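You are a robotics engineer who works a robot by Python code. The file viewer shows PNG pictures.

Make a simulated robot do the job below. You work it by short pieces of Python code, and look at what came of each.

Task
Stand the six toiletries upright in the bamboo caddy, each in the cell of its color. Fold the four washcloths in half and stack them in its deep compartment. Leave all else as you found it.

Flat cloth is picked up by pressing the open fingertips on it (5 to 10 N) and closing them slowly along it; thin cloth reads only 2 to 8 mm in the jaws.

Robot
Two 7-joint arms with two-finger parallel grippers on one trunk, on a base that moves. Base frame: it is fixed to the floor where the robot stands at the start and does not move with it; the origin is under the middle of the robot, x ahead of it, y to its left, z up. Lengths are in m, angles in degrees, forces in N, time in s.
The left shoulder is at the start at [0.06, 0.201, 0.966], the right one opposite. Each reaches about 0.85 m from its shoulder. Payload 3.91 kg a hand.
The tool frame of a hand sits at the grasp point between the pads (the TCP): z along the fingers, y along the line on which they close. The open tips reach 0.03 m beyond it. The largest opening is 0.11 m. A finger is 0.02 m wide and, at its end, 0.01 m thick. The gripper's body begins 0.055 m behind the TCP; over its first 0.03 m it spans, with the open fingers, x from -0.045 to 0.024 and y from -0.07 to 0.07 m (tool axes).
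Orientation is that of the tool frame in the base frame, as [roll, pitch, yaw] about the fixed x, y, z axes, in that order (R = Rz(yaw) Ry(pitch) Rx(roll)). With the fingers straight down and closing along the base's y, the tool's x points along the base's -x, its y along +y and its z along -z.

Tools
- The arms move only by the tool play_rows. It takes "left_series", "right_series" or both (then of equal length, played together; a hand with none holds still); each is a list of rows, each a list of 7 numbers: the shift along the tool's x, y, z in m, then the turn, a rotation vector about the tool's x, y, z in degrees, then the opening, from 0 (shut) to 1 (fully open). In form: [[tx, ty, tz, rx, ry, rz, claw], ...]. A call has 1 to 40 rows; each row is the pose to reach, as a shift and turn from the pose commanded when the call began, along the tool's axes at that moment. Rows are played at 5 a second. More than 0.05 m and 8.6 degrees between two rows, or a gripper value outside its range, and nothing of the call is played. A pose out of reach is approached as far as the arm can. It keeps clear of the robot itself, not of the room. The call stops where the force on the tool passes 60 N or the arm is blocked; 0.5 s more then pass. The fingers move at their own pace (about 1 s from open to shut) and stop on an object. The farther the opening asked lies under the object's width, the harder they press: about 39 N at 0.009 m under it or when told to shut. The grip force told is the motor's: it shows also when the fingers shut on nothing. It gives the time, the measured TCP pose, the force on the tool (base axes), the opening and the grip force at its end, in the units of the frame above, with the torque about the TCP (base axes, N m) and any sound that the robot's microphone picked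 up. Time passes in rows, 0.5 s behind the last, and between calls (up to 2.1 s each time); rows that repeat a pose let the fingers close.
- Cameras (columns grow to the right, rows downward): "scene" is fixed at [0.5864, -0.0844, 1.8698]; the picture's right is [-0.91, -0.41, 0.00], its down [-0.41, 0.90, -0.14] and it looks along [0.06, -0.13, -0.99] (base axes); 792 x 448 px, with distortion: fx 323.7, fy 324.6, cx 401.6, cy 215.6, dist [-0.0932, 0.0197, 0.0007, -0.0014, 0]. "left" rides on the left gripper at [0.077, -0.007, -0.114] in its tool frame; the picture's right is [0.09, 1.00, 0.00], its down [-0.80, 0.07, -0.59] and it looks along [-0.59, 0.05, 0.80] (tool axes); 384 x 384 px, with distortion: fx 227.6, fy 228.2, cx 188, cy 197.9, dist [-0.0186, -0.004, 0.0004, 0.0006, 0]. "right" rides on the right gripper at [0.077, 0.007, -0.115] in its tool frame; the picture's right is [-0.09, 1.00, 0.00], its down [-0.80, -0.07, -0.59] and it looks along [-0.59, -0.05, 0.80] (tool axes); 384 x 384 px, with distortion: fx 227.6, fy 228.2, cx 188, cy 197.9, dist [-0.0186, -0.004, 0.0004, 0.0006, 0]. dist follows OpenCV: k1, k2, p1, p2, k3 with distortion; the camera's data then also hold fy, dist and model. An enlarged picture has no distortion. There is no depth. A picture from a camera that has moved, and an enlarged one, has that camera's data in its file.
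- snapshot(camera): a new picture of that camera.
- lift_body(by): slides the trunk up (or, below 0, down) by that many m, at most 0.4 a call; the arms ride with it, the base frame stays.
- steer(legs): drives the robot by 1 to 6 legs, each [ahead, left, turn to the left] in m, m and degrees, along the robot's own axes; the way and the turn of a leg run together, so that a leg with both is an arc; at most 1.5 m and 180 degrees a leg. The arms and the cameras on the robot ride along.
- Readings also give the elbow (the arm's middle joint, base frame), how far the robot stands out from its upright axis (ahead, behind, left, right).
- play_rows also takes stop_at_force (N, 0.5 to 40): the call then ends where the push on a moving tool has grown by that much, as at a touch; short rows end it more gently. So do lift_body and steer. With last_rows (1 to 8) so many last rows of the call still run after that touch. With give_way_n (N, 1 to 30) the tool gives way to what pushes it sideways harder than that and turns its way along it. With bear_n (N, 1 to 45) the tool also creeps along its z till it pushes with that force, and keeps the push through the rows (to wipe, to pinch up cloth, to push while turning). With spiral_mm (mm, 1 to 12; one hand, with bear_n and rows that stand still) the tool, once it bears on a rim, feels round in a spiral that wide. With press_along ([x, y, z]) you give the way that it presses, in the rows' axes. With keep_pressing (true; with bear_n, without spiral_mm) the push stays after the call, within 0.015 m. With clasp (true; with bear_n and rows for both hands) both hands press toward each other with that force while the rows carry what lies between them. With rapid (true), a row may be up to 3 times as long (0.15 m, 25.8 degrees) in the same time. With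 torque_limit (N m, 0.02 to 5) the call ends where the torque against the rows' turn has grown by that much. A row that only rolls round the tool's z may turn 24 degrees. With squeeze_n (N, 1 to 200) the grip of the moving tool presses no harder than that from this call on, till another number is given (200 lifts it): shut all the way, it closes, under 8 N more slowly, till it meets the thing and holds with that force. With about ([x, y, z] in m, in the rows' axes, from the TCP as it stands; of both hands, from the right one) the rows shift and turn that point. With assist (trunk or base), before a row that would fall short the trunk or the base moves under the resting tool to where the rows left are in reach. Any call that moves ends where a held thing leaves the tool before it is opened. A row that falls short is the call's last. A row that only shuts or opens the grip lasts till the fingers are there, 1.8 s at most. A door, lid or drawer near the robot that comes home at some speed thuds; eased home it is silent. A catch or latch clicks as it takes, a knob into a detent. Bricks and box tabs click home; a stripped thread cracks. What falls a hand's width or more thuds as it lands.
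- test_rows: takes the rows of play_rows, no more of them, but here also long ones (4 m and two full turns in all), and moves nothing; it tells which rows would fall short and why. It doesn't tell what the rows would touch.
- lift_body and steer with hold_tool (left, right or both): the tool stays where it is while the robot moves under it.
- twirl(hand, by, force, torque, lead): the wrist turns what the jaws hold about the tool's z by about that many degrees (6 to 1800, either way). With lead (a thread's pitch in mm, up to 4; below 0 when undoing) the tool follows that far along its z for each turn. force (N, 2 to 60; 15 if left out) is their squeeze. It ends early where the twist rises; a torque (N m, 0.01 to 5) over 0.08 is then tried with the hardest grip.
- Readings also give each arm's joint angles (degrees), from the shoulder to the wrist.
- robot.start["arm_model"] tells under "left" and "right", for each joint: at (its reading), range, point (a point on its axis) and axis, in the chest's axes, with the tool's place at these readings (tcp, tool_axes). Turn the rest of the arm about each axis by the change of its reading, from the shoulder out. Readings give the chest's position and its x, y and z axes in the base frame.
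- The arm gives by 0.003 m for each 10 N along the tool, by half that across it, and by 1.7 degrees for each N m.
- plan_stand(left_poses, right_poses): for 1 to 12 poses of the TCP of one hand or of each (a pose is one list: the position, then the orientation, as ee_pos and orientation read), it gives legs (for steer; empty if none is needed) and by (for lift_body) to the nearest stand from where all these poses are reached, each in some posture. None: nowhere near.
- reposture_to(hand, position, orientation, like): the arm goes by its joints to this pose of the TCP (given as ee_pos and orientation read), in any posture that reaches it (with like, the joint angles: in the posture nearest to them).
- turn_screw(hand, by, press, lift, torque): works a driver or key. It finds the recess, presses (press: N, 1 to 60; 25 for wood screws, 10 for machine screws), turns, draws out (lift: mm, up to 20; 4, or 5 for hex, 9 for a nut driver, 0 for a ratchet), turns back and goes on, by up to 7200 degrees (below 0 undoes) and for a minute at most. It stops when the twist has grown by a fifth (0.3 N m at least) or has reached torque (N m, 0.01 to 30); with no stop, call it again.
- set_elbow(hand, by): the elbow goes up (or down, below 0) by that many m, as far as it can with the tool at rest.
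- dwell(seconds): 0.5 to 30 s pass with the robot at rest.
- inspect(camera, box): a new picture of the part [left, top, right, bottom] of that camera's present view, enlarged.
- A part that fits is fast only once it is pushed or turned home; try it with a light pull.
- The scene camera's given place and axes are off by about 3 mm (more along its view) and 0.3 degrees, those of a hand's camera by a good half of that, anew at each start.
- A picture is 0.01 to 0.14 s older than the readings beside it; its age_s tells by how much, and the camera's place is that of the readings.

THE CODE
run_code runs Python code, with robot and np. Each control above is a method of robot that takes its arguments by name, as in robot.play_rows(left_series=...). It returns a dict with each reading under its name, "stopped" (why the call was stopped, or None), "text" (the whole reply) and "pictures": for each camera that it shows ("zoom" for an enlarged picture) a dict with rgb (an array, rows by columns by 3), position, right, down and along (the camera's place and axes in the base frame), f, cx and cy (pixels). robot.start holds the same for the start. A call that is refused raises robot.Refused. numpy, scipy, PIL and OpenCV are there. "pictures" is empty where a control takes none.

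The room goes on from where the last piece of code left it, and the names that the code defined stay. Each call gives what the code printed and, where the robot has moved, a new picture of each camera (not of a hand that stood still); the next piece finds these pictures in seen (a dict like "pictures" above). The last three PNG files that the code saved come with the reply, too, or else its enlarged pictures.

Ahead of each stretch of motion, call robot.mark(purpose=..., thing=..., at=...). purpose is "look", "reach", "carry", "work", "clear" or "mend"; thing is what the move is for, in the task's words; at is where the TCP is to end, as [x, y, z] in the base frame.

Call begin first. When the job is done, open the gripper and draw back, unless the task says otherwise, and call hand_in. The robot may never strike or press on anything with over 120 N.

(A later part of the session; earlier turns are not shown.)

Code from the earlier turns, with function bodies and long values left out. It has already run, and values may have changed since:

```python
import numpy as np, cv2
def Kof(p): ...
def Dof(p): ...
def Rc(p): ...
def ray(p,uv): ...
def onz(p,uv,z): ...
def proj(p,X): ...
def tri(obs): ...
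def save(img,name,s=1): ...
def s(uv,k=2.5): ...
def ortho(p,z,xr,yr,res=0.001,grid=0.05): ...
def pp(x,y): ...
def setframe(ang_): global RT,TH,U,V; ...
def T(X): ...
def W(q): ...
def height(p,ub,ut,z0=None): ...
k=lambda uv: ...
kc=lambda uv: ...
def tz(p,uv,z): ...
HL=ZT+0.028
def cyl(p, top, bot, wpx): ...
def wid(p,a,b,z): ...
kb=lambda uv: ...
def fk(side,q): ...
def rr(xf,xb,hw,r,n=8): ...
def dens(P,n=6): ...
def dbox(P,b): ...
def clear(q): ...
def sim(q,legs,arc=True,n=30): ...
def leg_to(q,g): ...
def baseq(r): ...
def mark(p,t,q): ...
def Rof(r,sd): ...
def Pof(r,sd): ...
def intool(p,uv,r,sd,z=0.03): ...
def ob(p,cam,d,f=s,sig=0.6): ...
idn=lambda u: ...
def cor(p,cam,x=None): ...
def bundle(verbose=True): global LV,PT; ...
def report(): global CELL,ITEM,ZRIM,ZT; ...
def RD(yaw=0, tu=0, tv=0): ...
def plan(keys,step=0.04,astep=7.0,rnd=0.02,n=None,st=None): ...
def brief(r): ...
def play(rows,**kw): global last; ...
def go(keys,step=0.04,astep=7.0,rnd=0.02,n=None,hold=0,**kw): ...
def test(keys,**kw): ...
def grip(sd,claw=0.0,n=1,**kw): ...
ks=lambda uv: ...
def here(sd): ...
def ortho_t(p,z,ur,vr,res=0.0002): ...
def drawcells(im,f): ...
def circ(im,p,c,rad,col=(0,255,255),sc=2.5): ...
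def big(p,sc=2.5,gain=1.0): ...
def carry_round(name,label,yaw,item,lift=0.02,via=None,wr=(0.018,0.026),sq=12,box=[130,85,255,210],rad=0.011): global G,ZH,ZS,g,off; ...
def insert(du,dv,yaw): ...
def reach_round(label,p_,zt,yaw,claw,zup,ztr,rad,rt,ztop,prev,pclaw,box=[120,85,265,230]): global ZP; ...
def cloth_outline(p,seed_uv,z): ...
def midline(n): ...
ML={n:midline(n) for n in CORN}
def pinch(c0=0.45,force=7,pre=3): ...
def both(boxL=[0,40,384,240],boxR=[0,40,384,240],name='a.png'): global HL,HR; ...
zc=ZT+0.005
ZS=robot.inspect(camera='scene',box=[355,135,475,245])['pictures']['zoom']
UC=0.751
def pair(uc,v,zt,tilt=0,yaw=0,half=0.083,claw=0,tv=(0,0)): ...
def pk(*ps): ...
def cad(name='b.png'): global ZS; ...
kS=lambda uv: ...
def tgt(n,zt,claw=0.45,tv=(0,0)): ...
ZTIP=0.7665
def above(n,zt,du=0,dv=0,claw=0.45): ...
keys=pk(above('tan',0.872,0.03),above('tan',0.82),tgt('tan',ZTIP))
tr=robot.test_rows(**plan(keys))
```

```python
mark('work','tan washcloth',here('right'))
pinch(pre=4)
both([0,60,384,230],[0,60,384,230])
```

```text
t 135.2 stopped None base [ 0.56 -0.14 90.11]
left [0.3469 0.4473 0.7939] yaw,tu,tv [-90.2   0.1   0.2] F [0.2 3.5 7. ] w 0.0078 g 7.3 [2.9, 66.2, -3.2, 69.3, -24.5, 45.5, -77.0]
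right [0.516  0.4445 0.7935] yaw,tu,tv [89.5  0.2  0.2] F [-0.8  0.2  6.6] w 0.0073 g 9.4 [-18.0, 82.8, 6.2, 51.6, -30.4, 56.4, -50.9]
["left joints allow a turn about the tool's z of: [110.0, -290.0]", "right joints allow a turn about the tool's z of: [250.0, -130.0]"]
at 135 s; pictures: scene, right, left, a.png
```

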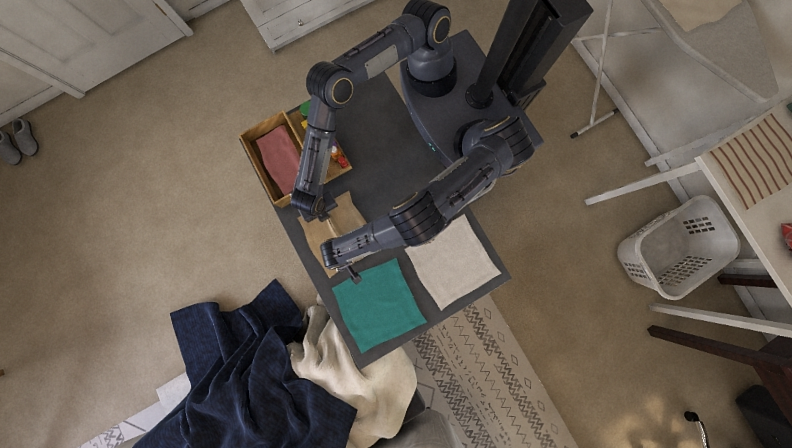

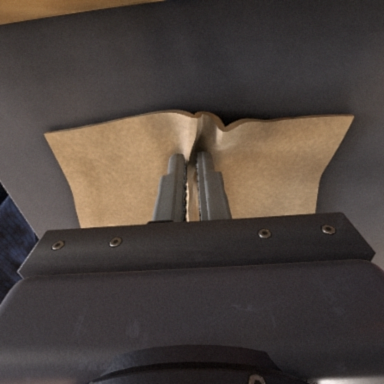

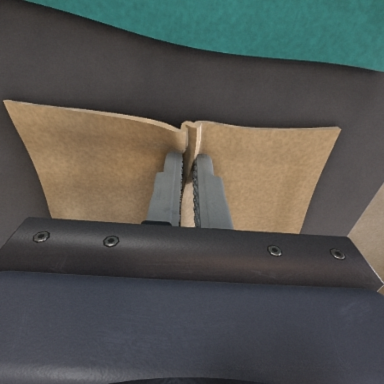

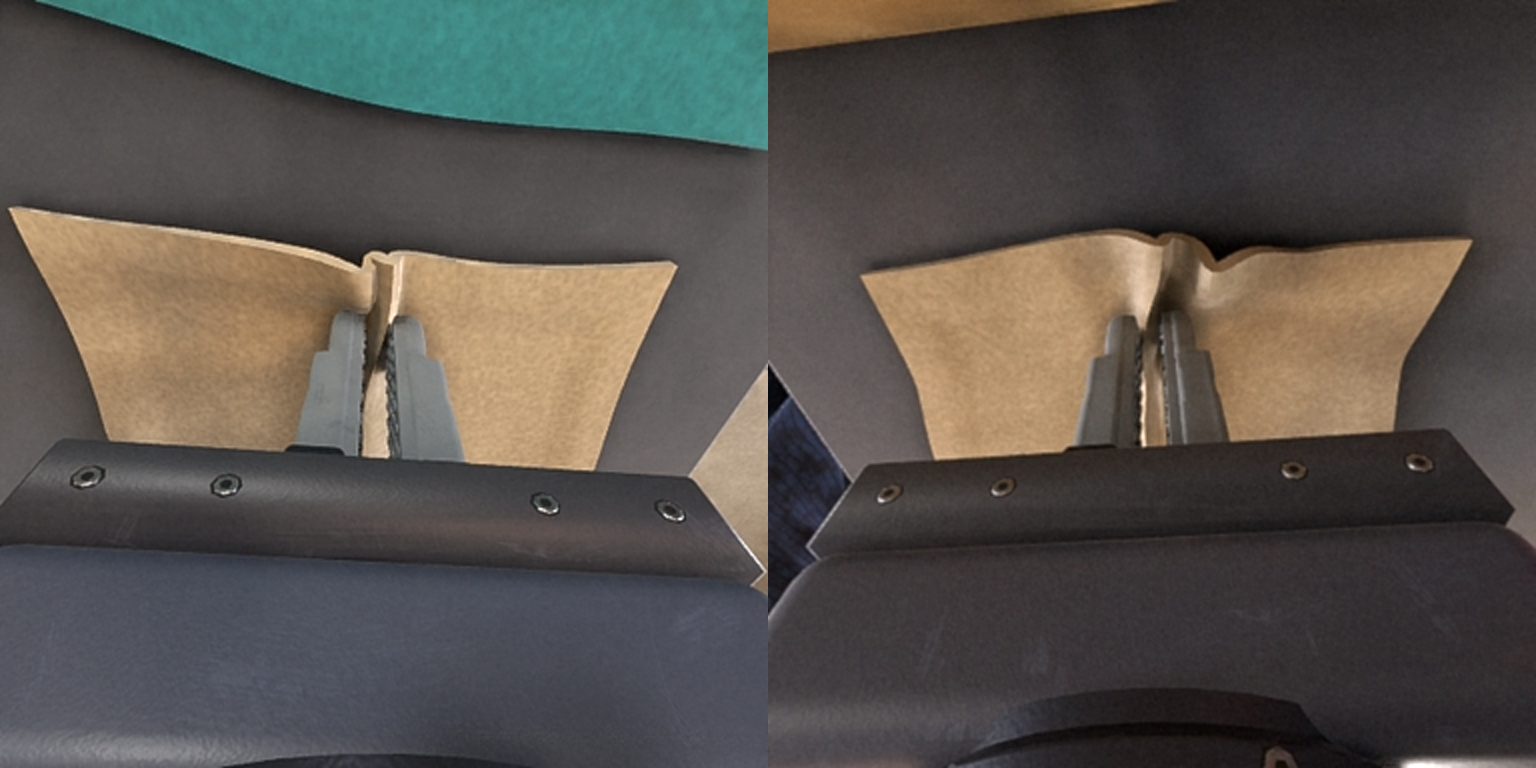

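```python
def halves(uvL,uvR):
    for sd,uvs in (('left',uvL),('right',uvR)): print(sd,[(tz(cor(seen[sd],sd),u,zc)-here(sd)[:2]).round(4) for u in uvs])
halves([(4,100),(340,128)],[(45,133),(354,116)])
m=(here('left')+here('right'))/2
kA=pk(pair(m[0],m[1],0.80,0,-0.6,half=0.0838),pair(m[0],m[1],0.895,0,-0.4,half=0.0835),pair(0.465,0.475,0.957,8),pair(0.62,0.55,0.963,24),pair(UC,0.592,0.955,33))
tr=robot.test_rows(**plan(kA));print(tr['text']);assert 'every row' in tr['text']
mark('carry','tan washcloth',pair(UC,0.447,0.795,10)['right'][0])
go(kA,step=0.028,rnd=0.025)
both([60,20,330,260],[60,20,330,260]);cad()
```

```text
left [array([-0.0364, -0.1128]), array([-0.0361,  0.0926])]
right [array([0.034 , 0.0948]), array([ 0.0266, -0.1068])]
every row is in reach
t 140.7 stopped None base [ 0.56 -0.14 90.11]
left [0.6671 0.5724 0.9766] yaw,tu,tv [-90.2  32.7  -0.1] F [ 0.5 -0.   0.1] w 0.0042 g 38.8 [-31.6, 79.0, -7.1, 33.3, -32.4, 51.5, -48.0]
right [0.8328 0.5766 0.9766] yaw,tu,tv [90.1 32.6 -0. ] F [-0.1 -0.2  0.4] w 0.007 g 7.6 [8.4, 51.6, 6.9, 64.2, -36.1, 33.4, -76.7]
["left joints allow a turn about the tool's z of: [130.0, -230.0]", "right joints allow a turn about the tool's z of: [300.0, -110.0]"]
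at 142 s; pictures: scene, right, left, a.png, b.png
```

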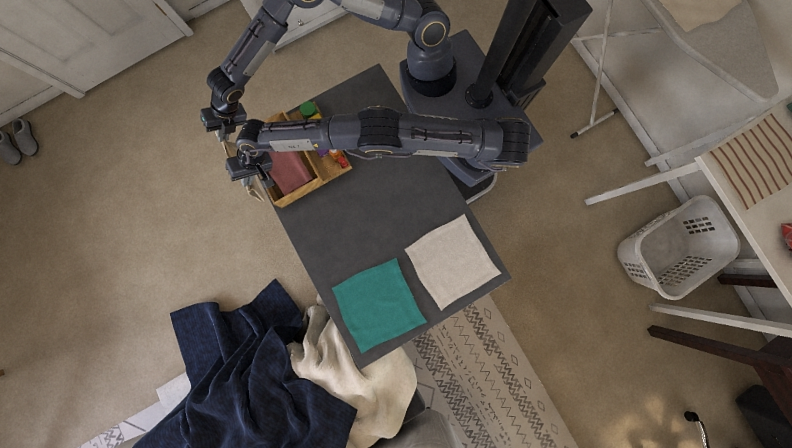

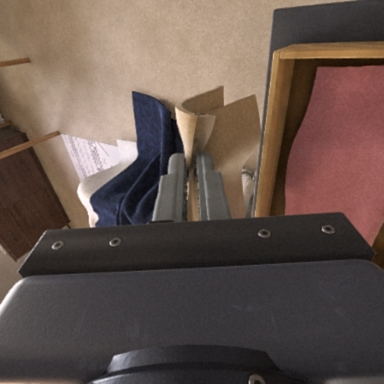

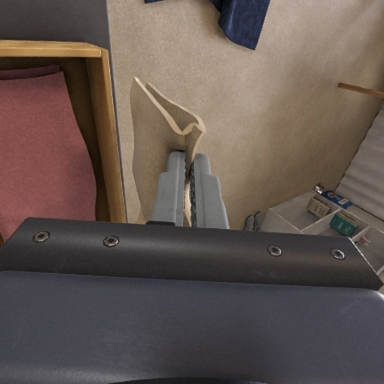

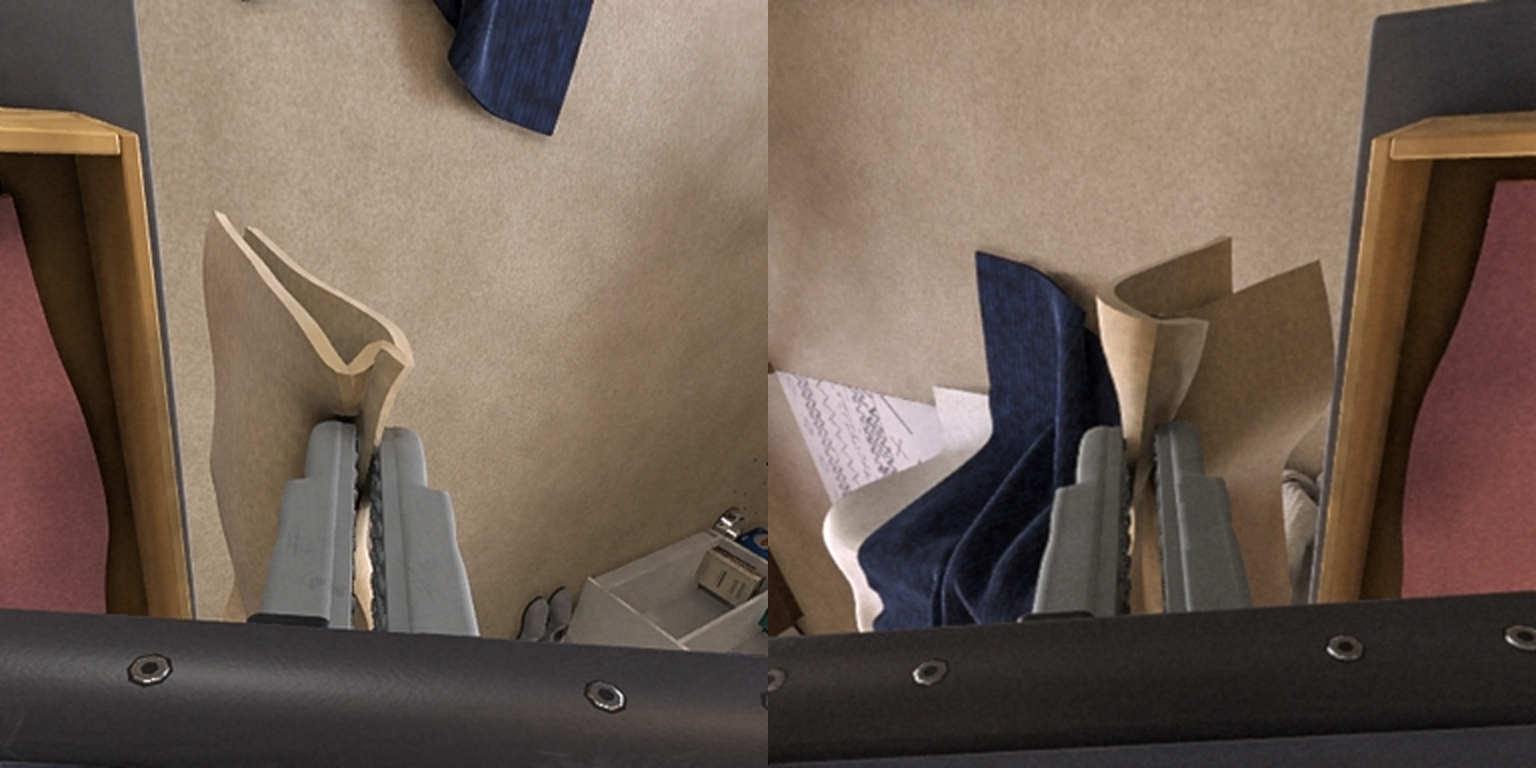

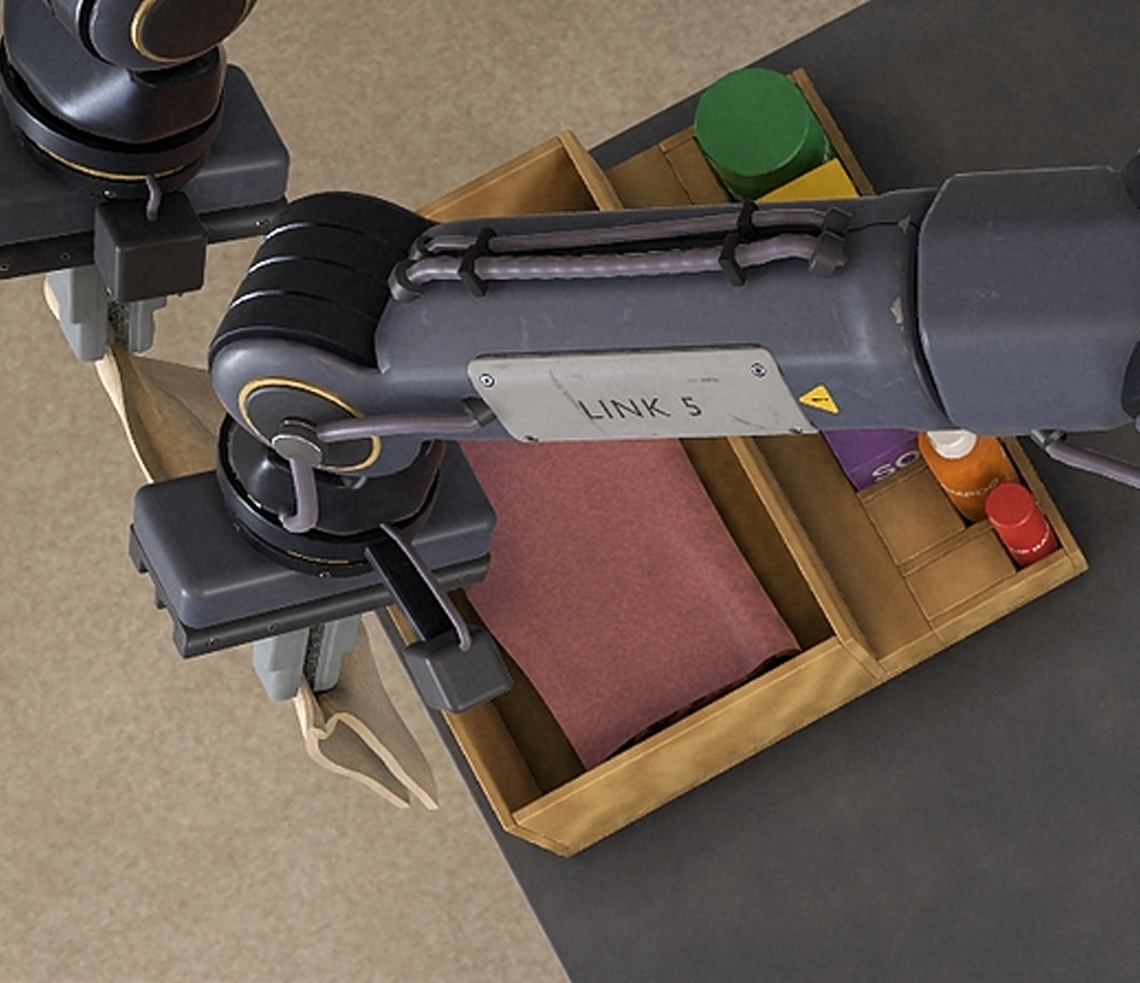

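```python
ZA=robot.inspect(camera='left',box=[115,60,215,160])['pictures']['zoom'];ZB=robot.inspect(camera='scene',box=[235,170,275,210])['pictures']['zoom']
save(np.hstack([big(ZA,2.2)[:844],big(ZB,1.9)[:844,330:1170]]),'a.png')
for a_,b_ in [((219,211),(434,808)),((249,228),(407,806)),((346,372),(337,718)),((410,362),(313,745))]:
    X,e=tri([(cor(HL,'left'),s(a_,2)),(cor(ZS,'scene'),kS(b_))]);print(T(X),e)
```

```text
[0.6259 0.5908 0.8554] [0.0008, 0.0008]
[0.6304 0.599  0.8602] [0.0012, 0.0012]
[0.6442 0.5831 0.945 ] [0.0003, 0.0003]
[0.6378 0.5938 0.9538] [0.0019, 0.0019]
at 142 s; pictures: a.png
```

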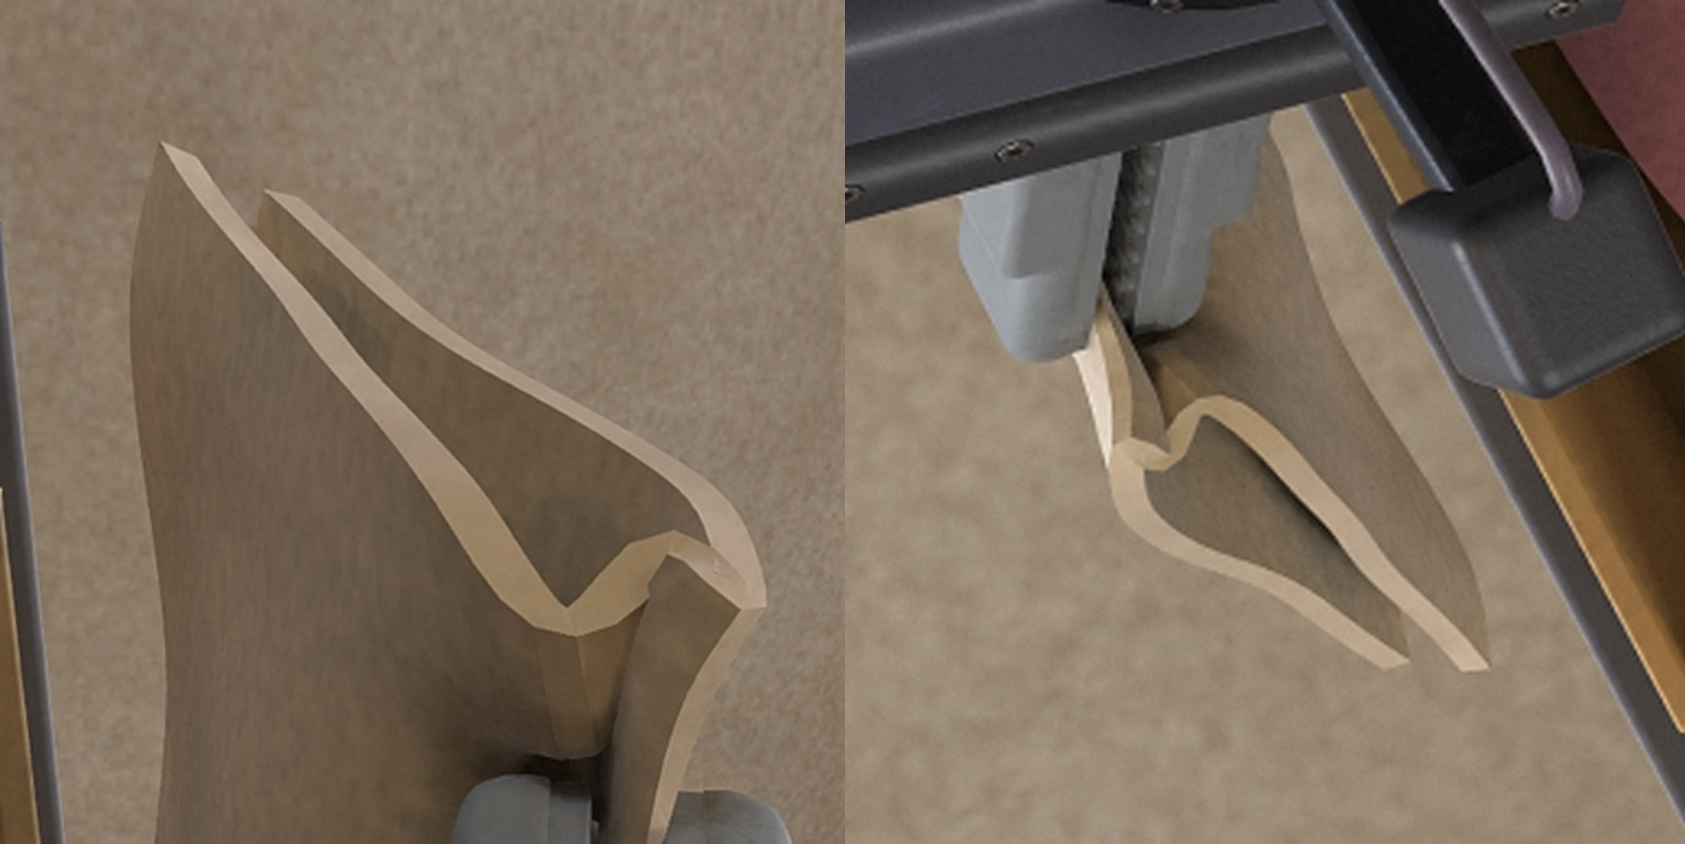

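```python
def lay(zf,vf=0.447):
    d=zf-0.779
    go(pk(pair(UC,0.583,0.905,32),pair(UC,0.54,0.868+0.3*d,27),pair(UC,0.50,0.835+0.55*d,20),pair(UC,vf+0.019,0.803+0.85*d,14,half=0.0835),pair(UC,vf,zf,10,half=0.084)),step=0.014,rnd=0.012)
    both([20,0,360,250],[20,0,360,250]);cad()
lay(0.798)
```

```text
t 145.3 stopped None base [ 0.56 -0.14 90.11]
left [0.6674 0.4418 0.828 ] yaw,tu,tv [-90.   10.   -0.1] F [0.6 0.4 0.3] w 0.0042 g 38.8 [-29.8, 80.4, -2.2, 54.8, -27.1, 48.7, -43.8]
right [0.8351 0.4419 0.8268] yaw,tu,tv [90.2  9.8 -0.1] F [-0.2 -0.   0.8] w 0.0068 g 6.7 [11.9, 55.7, 2.3, 81.0, -36.1, 34.4, -74.1]
["left joints allow a turn about the tool's z of: [140.0, -250.0]", "right joints allow a turn about the tool's z of: [310.0, -110.0]"]
at 145 s; pictures: scene, right, left, a.png, b.png
```

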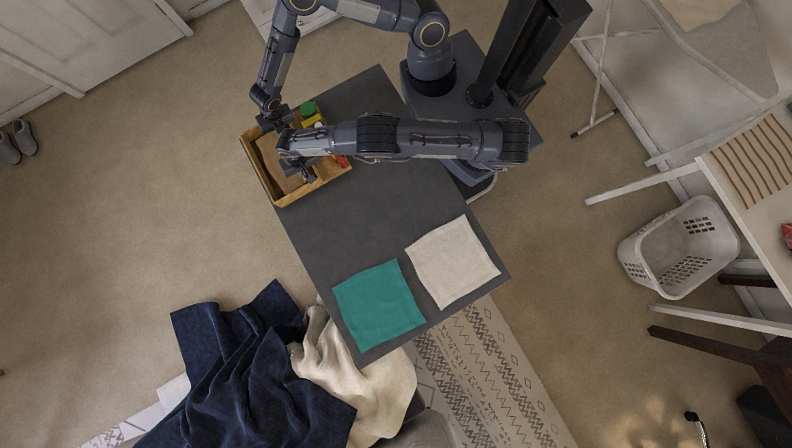

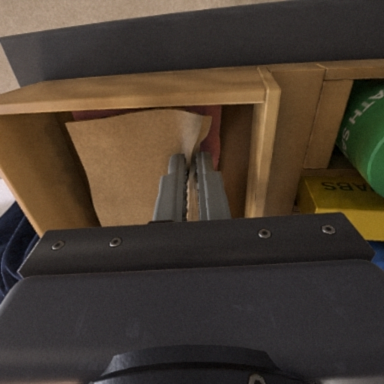

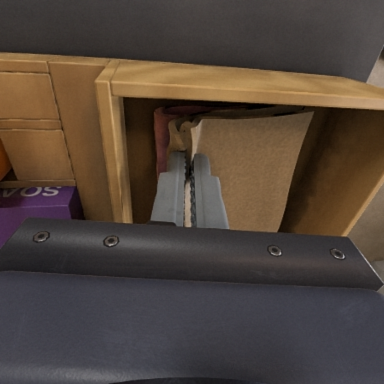

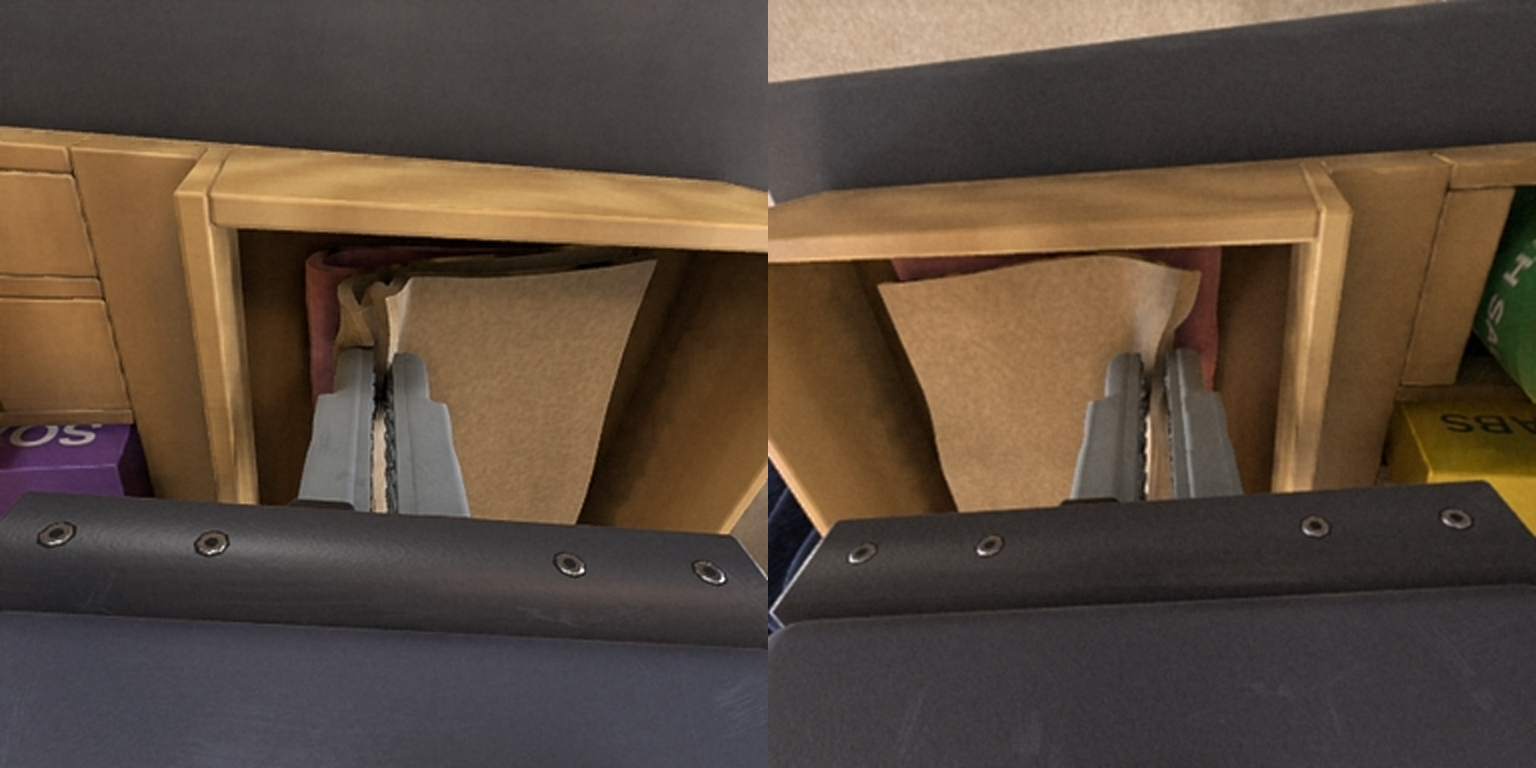

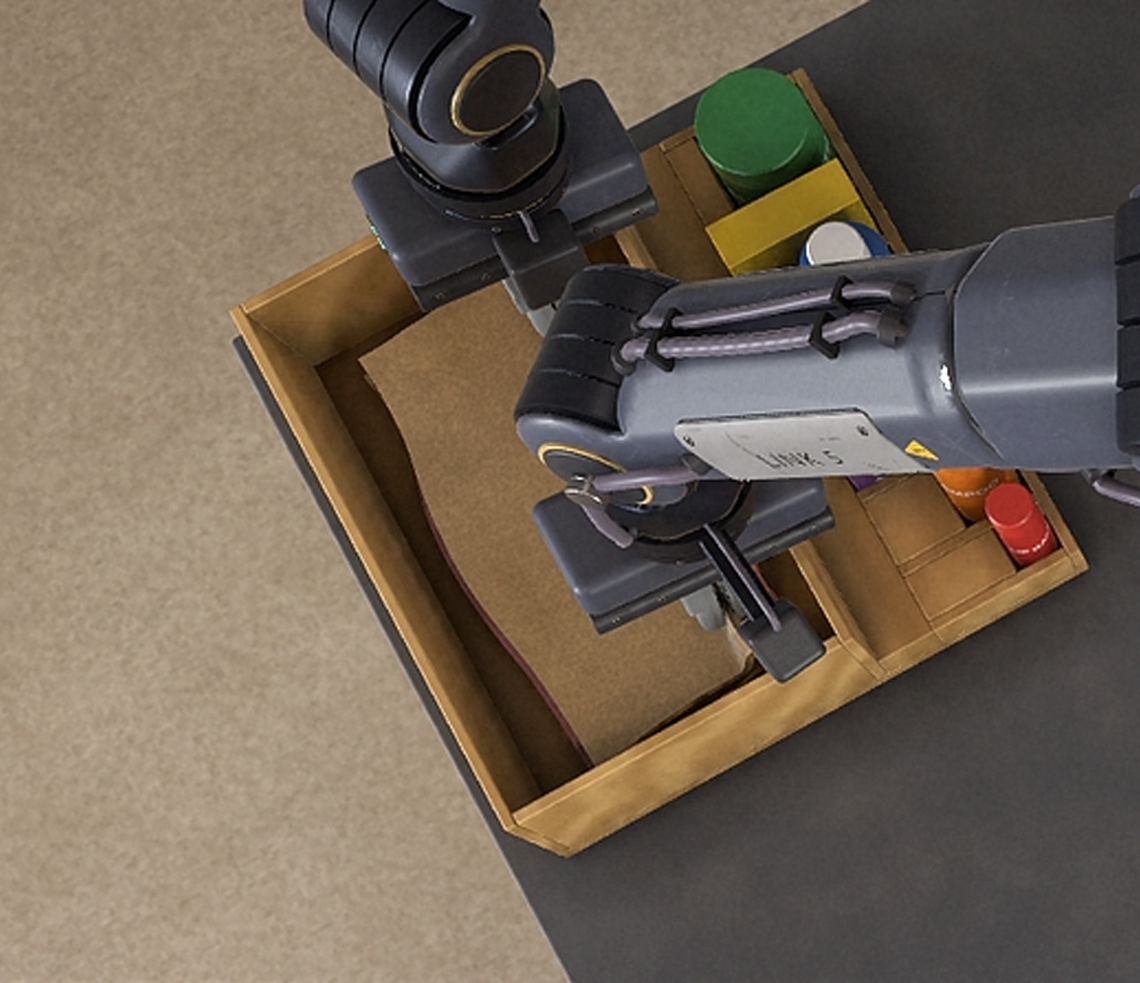

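```python
def release(label,zf,zup=0.875):
    mark('clear',label,(UC+0.084,0.447,zup+0.03))
    play({'left_series':[[0,0,0,0,0,0,c] for c in(0.13,0.22)],'right_series':[[0,0,0,0,0,0,c] for c in(0.13,0.22)]})
    go(pk(pair(UC,0.442,zf+0.026,7,half=0.084,claw=0.22),pair(UC,0.447,zup,0,half=0.084,claw=0.25)),step=0.025,rnd=0.01)
    both([20,0,360,250],[20,0,360,250]);cad()
release('tan washcloth',0.798)
```

```text
t 151.1 stopped None base [ 0.56 -0.14 90.11]
left [0.6669 0.4418 0.8281] yaw,tu,tv [-90.    9.8   0. ] F [0.  0.3 0. ] w 0.0242 g 0.0 [-29.7, 80.5, -2.2, 54.7, -27.0, 49.0, -43.9]
right [0.8354 0.4414 0.8276] yaw,tu,tv [90.1 10.   0. ] F [ 0.5 -0.   0.5] w 0.0239 g 0.0 [11.9, 55.5, 2.3, 81.3, -36.1, 34.2, -74.1]
["left joints allow a turn about the tool's z of: [140.0, -250.0]", "right joints allow a turn about the tool's z of: [310.0, -110.0]"]
t 152.8 stopped None base [ 0.56 -0.14 90.11]
left [0.6671 0.4466 0.9045] yaw,tu,tv [-90.    0.1  -0.1] F [-0.1  0.2  0. ] w 0.027 g 0.1 [-28.1, 78.6, 3.2, 41.7, -21.8, 70.9, -51.9]
right [0.8345 0.4478 0.9047] yaw,tu,tv [90.1  0.2  0. ] F [0.4 0.  0.3] w 0.0268 g 0.0 [10.5, 52.1, 6.8, 70.8, -30.1, 58.3, -80.1]
["left joints allow a turn about the tool's z of: [130.0, -240.0]", "right joints allow a turn about the tool's z of: [300.0, -100.0]"]
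at 153 s; pictures: scene, right, left, a.png, b.png
```

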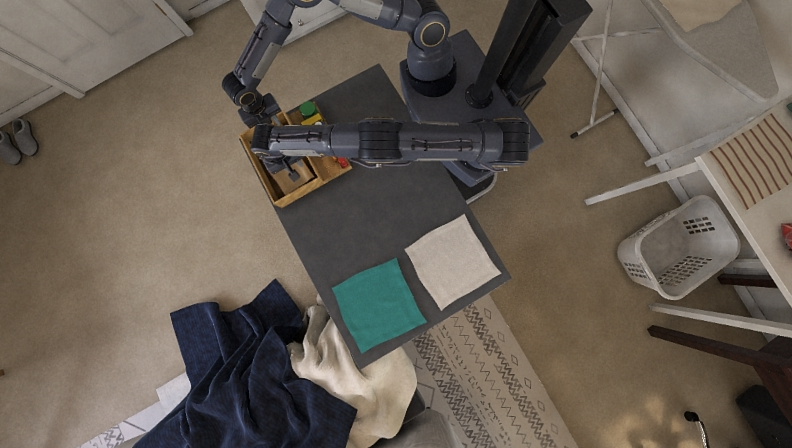

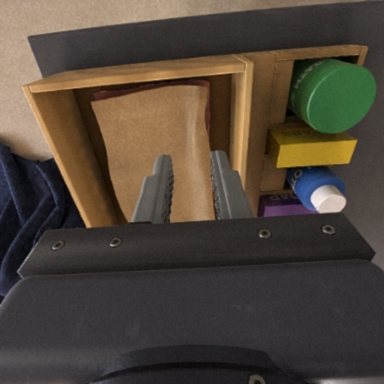

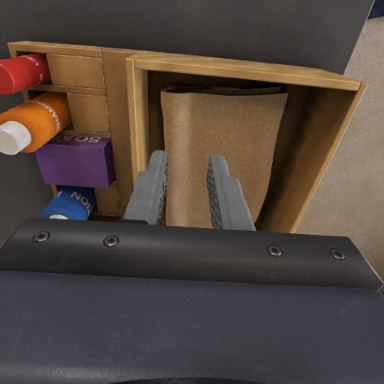

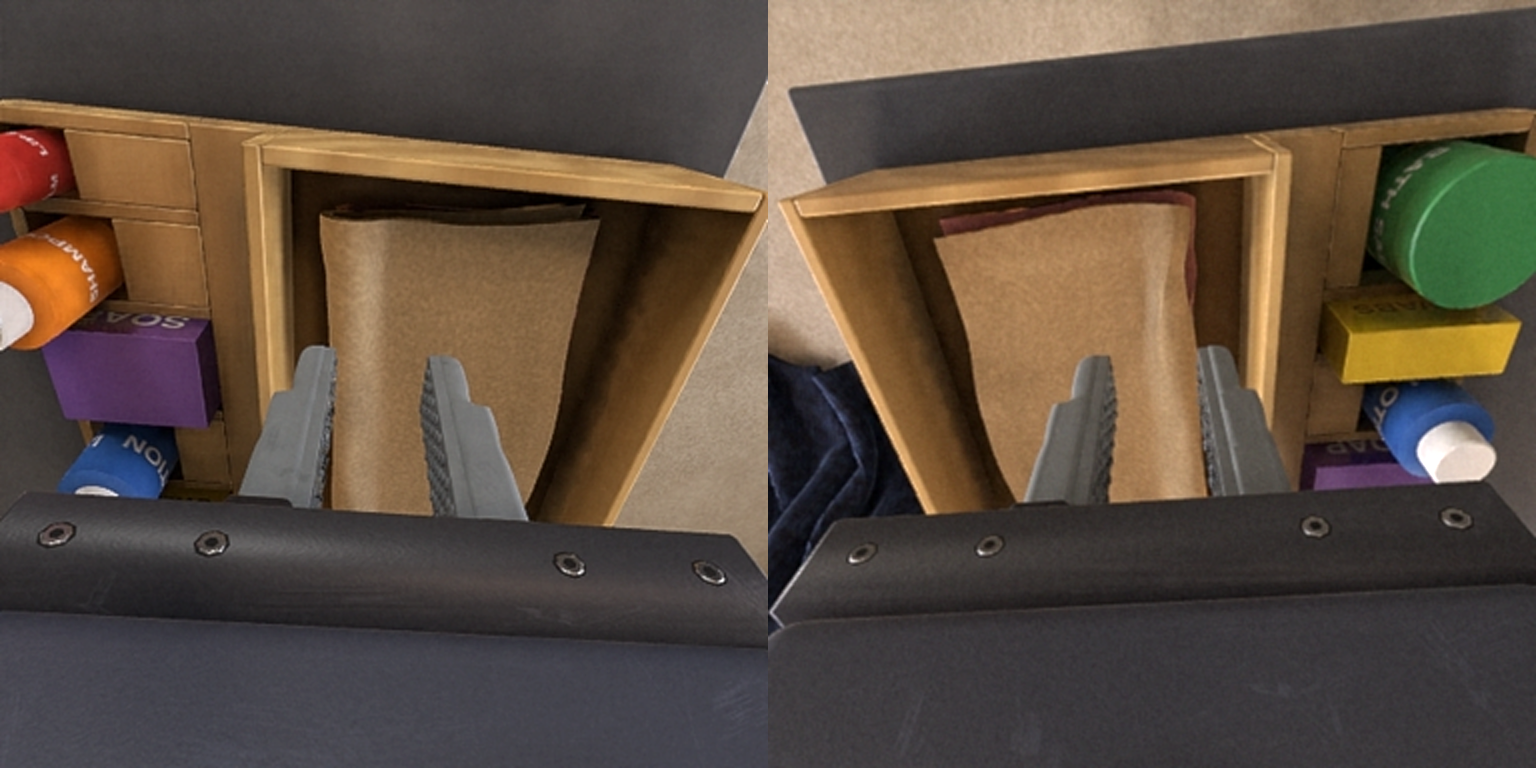

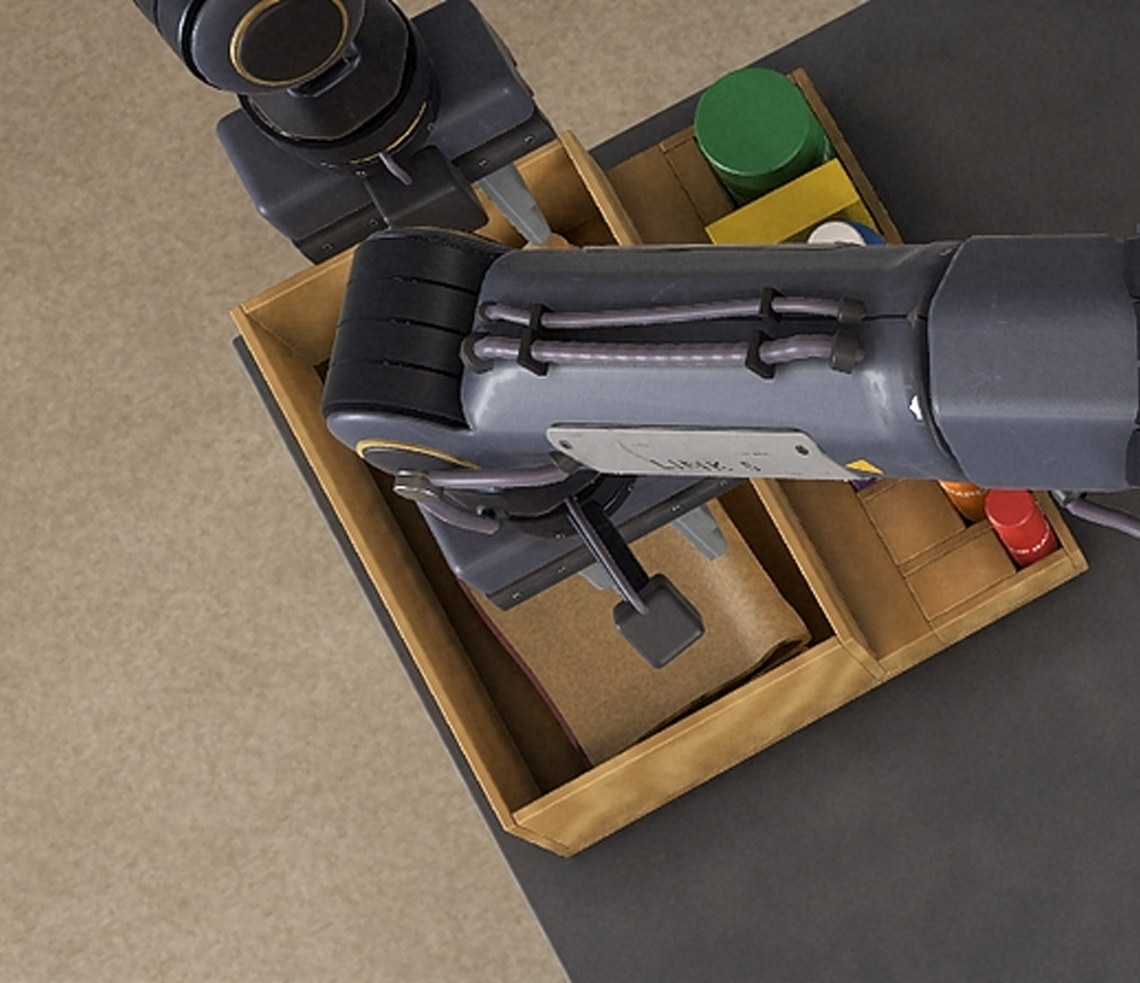

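```python
for a_,b_ in [((600,220),(592,759)),((321,215),(810,640))]:
    X,e=tri([(cor(HL,'left'),s(a_,2)),(cor(ZS,'scene'),kS(b_))]);print(T(X),e)
ML['white']=(ML['white'][0]-[0,0.002],ML['white'][1]-[0,0.002],ML['white'][2])
keys=pk(pair(0.50,0.41,0.89,0,0,half=0.085,claw=0.35),above('white',0.85,0.02,0.02),above('white',0.81),tgt('white',ZTIP))
tr=robot.test_rows(**plan(keys));print(tr['text'])
```

```text
[0.6275 0.5306 0.8048] [0.0027, 0.0027]
[0.6344 0.4197 0.793 ] [0.0012, 0.0012]
every row is in reach
at 153 s; pictures: scene
```

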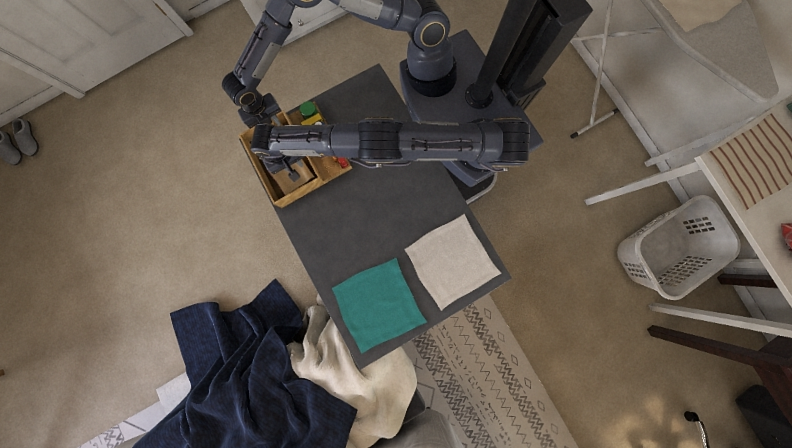

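```python
mark('reach','white washcloth',keys['right'][-1][0])
r=go(keys,step=0.042,rnd=0.02);assert r['stopped'] is None
for sd in('left','right'): assert np.linalg.norm(here(sd)-keys[sd][-1][0])<0.005
cad()
mark('work','white washcloth',here('right'))
pinch(pre=4)
both([0,60,384,230],[0,60,384,230])
```

```text
t 158.1 stopped None base [ 0.56 -0.14 90.11]
left [0.0652 0.1511 0.7952] yaw,tu,tv [-89.7   0.2  -0.1] F [-0.7  0.3  0.6] w 0.0481 g 0.1 [50.0, 37.6, -3.9, 107.6, -27.5, 20.7, -118.0]
right [0.2349 0.1543 0.7966] yaw,tu,tv [90.4  0.  -0.3] F [ 0.1 -0.3  0.4] w 0.0489 g 0.1 [-58.4, 92.8, 10.0, 52.1, -24.7, 55.8, -13.2]
["left joints allow a turn about the tool's z of: [80.0, -360.0]", "right joints allow a turn about the tool's z of: [210.0, -170.0]"]
t 163.3 stopped None base [ 0.56 -0.14 90.11]
left [0.0652 0.1516 0.7934] yaw,tu,tv [-89.4  -0.1   0.1] F [ 0.4 -0.2  6.7] w 0.0039 g 39.0 [49.4, 38.1, -4.5, 107.3, -27.7, 20.6, -117.2]
right [0.2338 0.1548 0.7935] yaw,tu,tv [90.4 -0.1  0.5] F [-1.5  0.3  7.4] w 0.0047 g 23.8 [-58.1, 93.1, 10.1, 52.2, -24.7, 54.7, -13.4]
["left joints allow a turn about the tool's z of: [80.0, -360.0]", "right joints allow a turn about the tool's z of: [210.0, -170.0]"]
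at 163 s; pictures: scene, right, left, b.png, a.png
```

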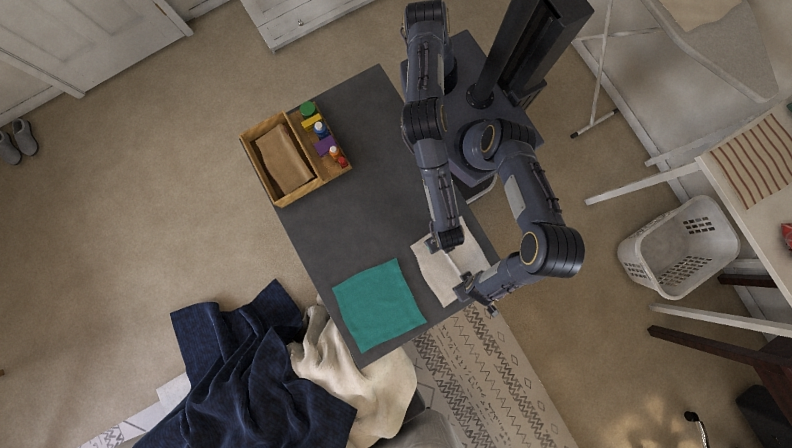

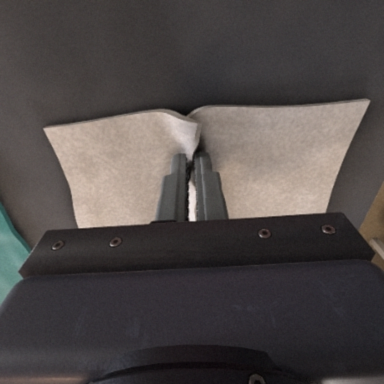

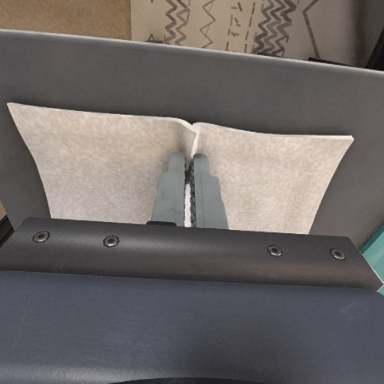

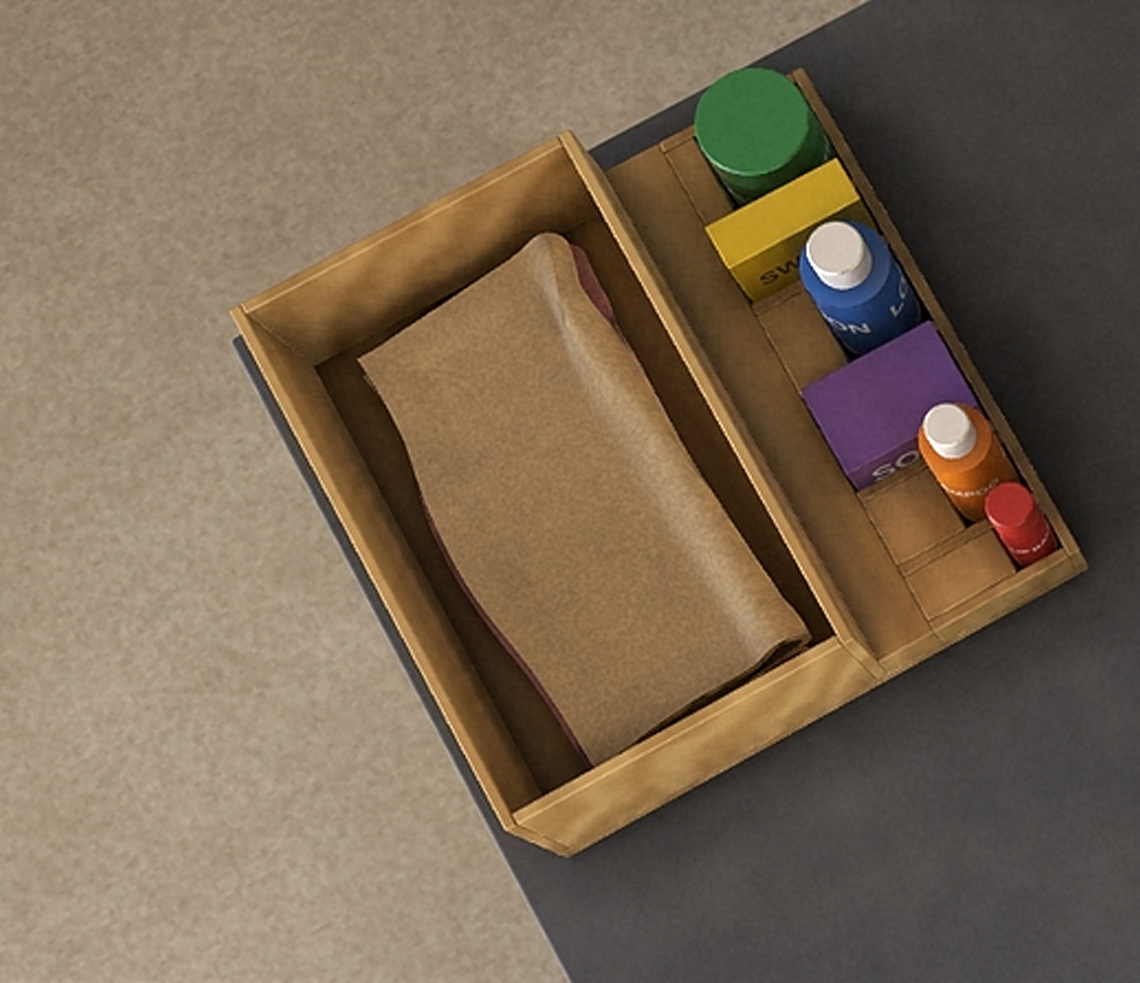

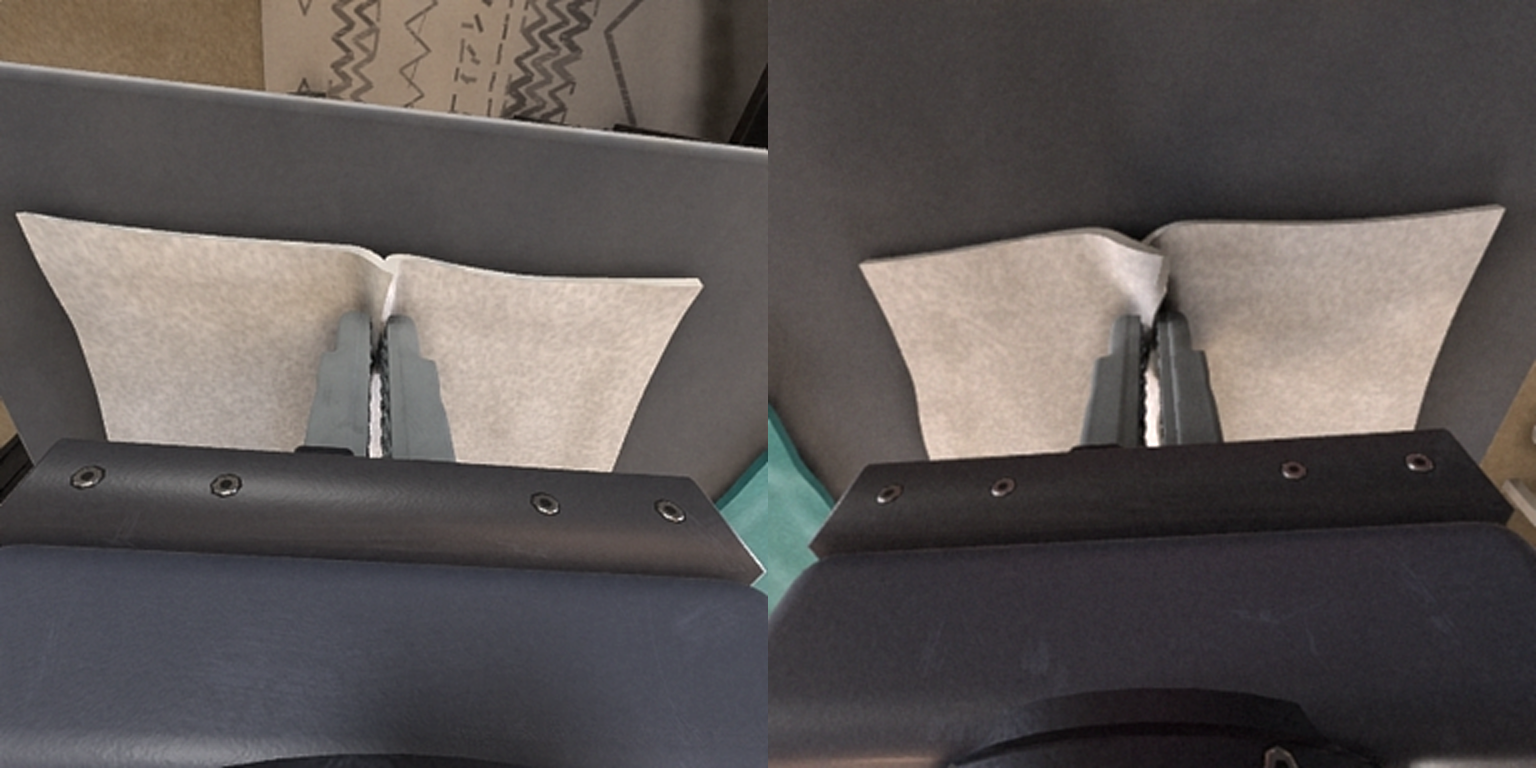

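```python
halves([(7,103),(353,139)],[(43,128),(370,100)])
m=(here('left')+here('right'))/2;d=here('right')-here('left');an=np.degrees(np.arctan2(d[1],d[0]))
kA=pk(pair(m[0],m[1],0.80,0,an,half=0.0835),pair(m[0],m[1],0.90,0,an,half=0.083),pair(0.44,0.46,0.965,8),pair(0.62,0.555,0.968,24),pair(UC,0.592,0.96,33))
rows=plan(kA,step=0.034,rnd=0.03);print(len(rows['left_series']))
tr=robot.test_rows(**rows);print(tr['text']);assert 'every row' in tr['text']
mark('carry','white washcloth',pair(UC,0.447,0.815,10)['right'][0])
play(rows)
both([60,20,330,260],[60,20,330,260]);cad()
```

```text
left [array([-0.0333, -0.112 ]), array([-0.0315,  0.1037])]
right [array([0.036 , 0.0948]), array([ 0.0374, -0.1134])]
29
every row is in reach
t 170.2 stopped None base [ 0.56 -0.14 90.11]
left [0.67   0.5748 0.9862] yaw,tu,tv [-89.7  33.1   0. ] F [ 0.2  0.  -0.1] w 0.0039 g 38.8 [-29.7, 79.3, 1.3, 31.1, -41.4, 54.4, -45.9]
right [0.833  0.5749 0.9875] yaw,tu,tv [89.9 33.1 -0.5] F [0.3 0.3 0.6] w 0.0039 g 38.8 [7.4, 50.2, 5.8, 64.8, -35.3, 33.5, -76.8]
["left joints allow a turn about the tool's z of: [130.0, -230.0]", "right joints allow a turn about the tool's z of: [300.0, -110.0]"]
at 171 s; pictures: scene, right, left, a.png, b.png
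```

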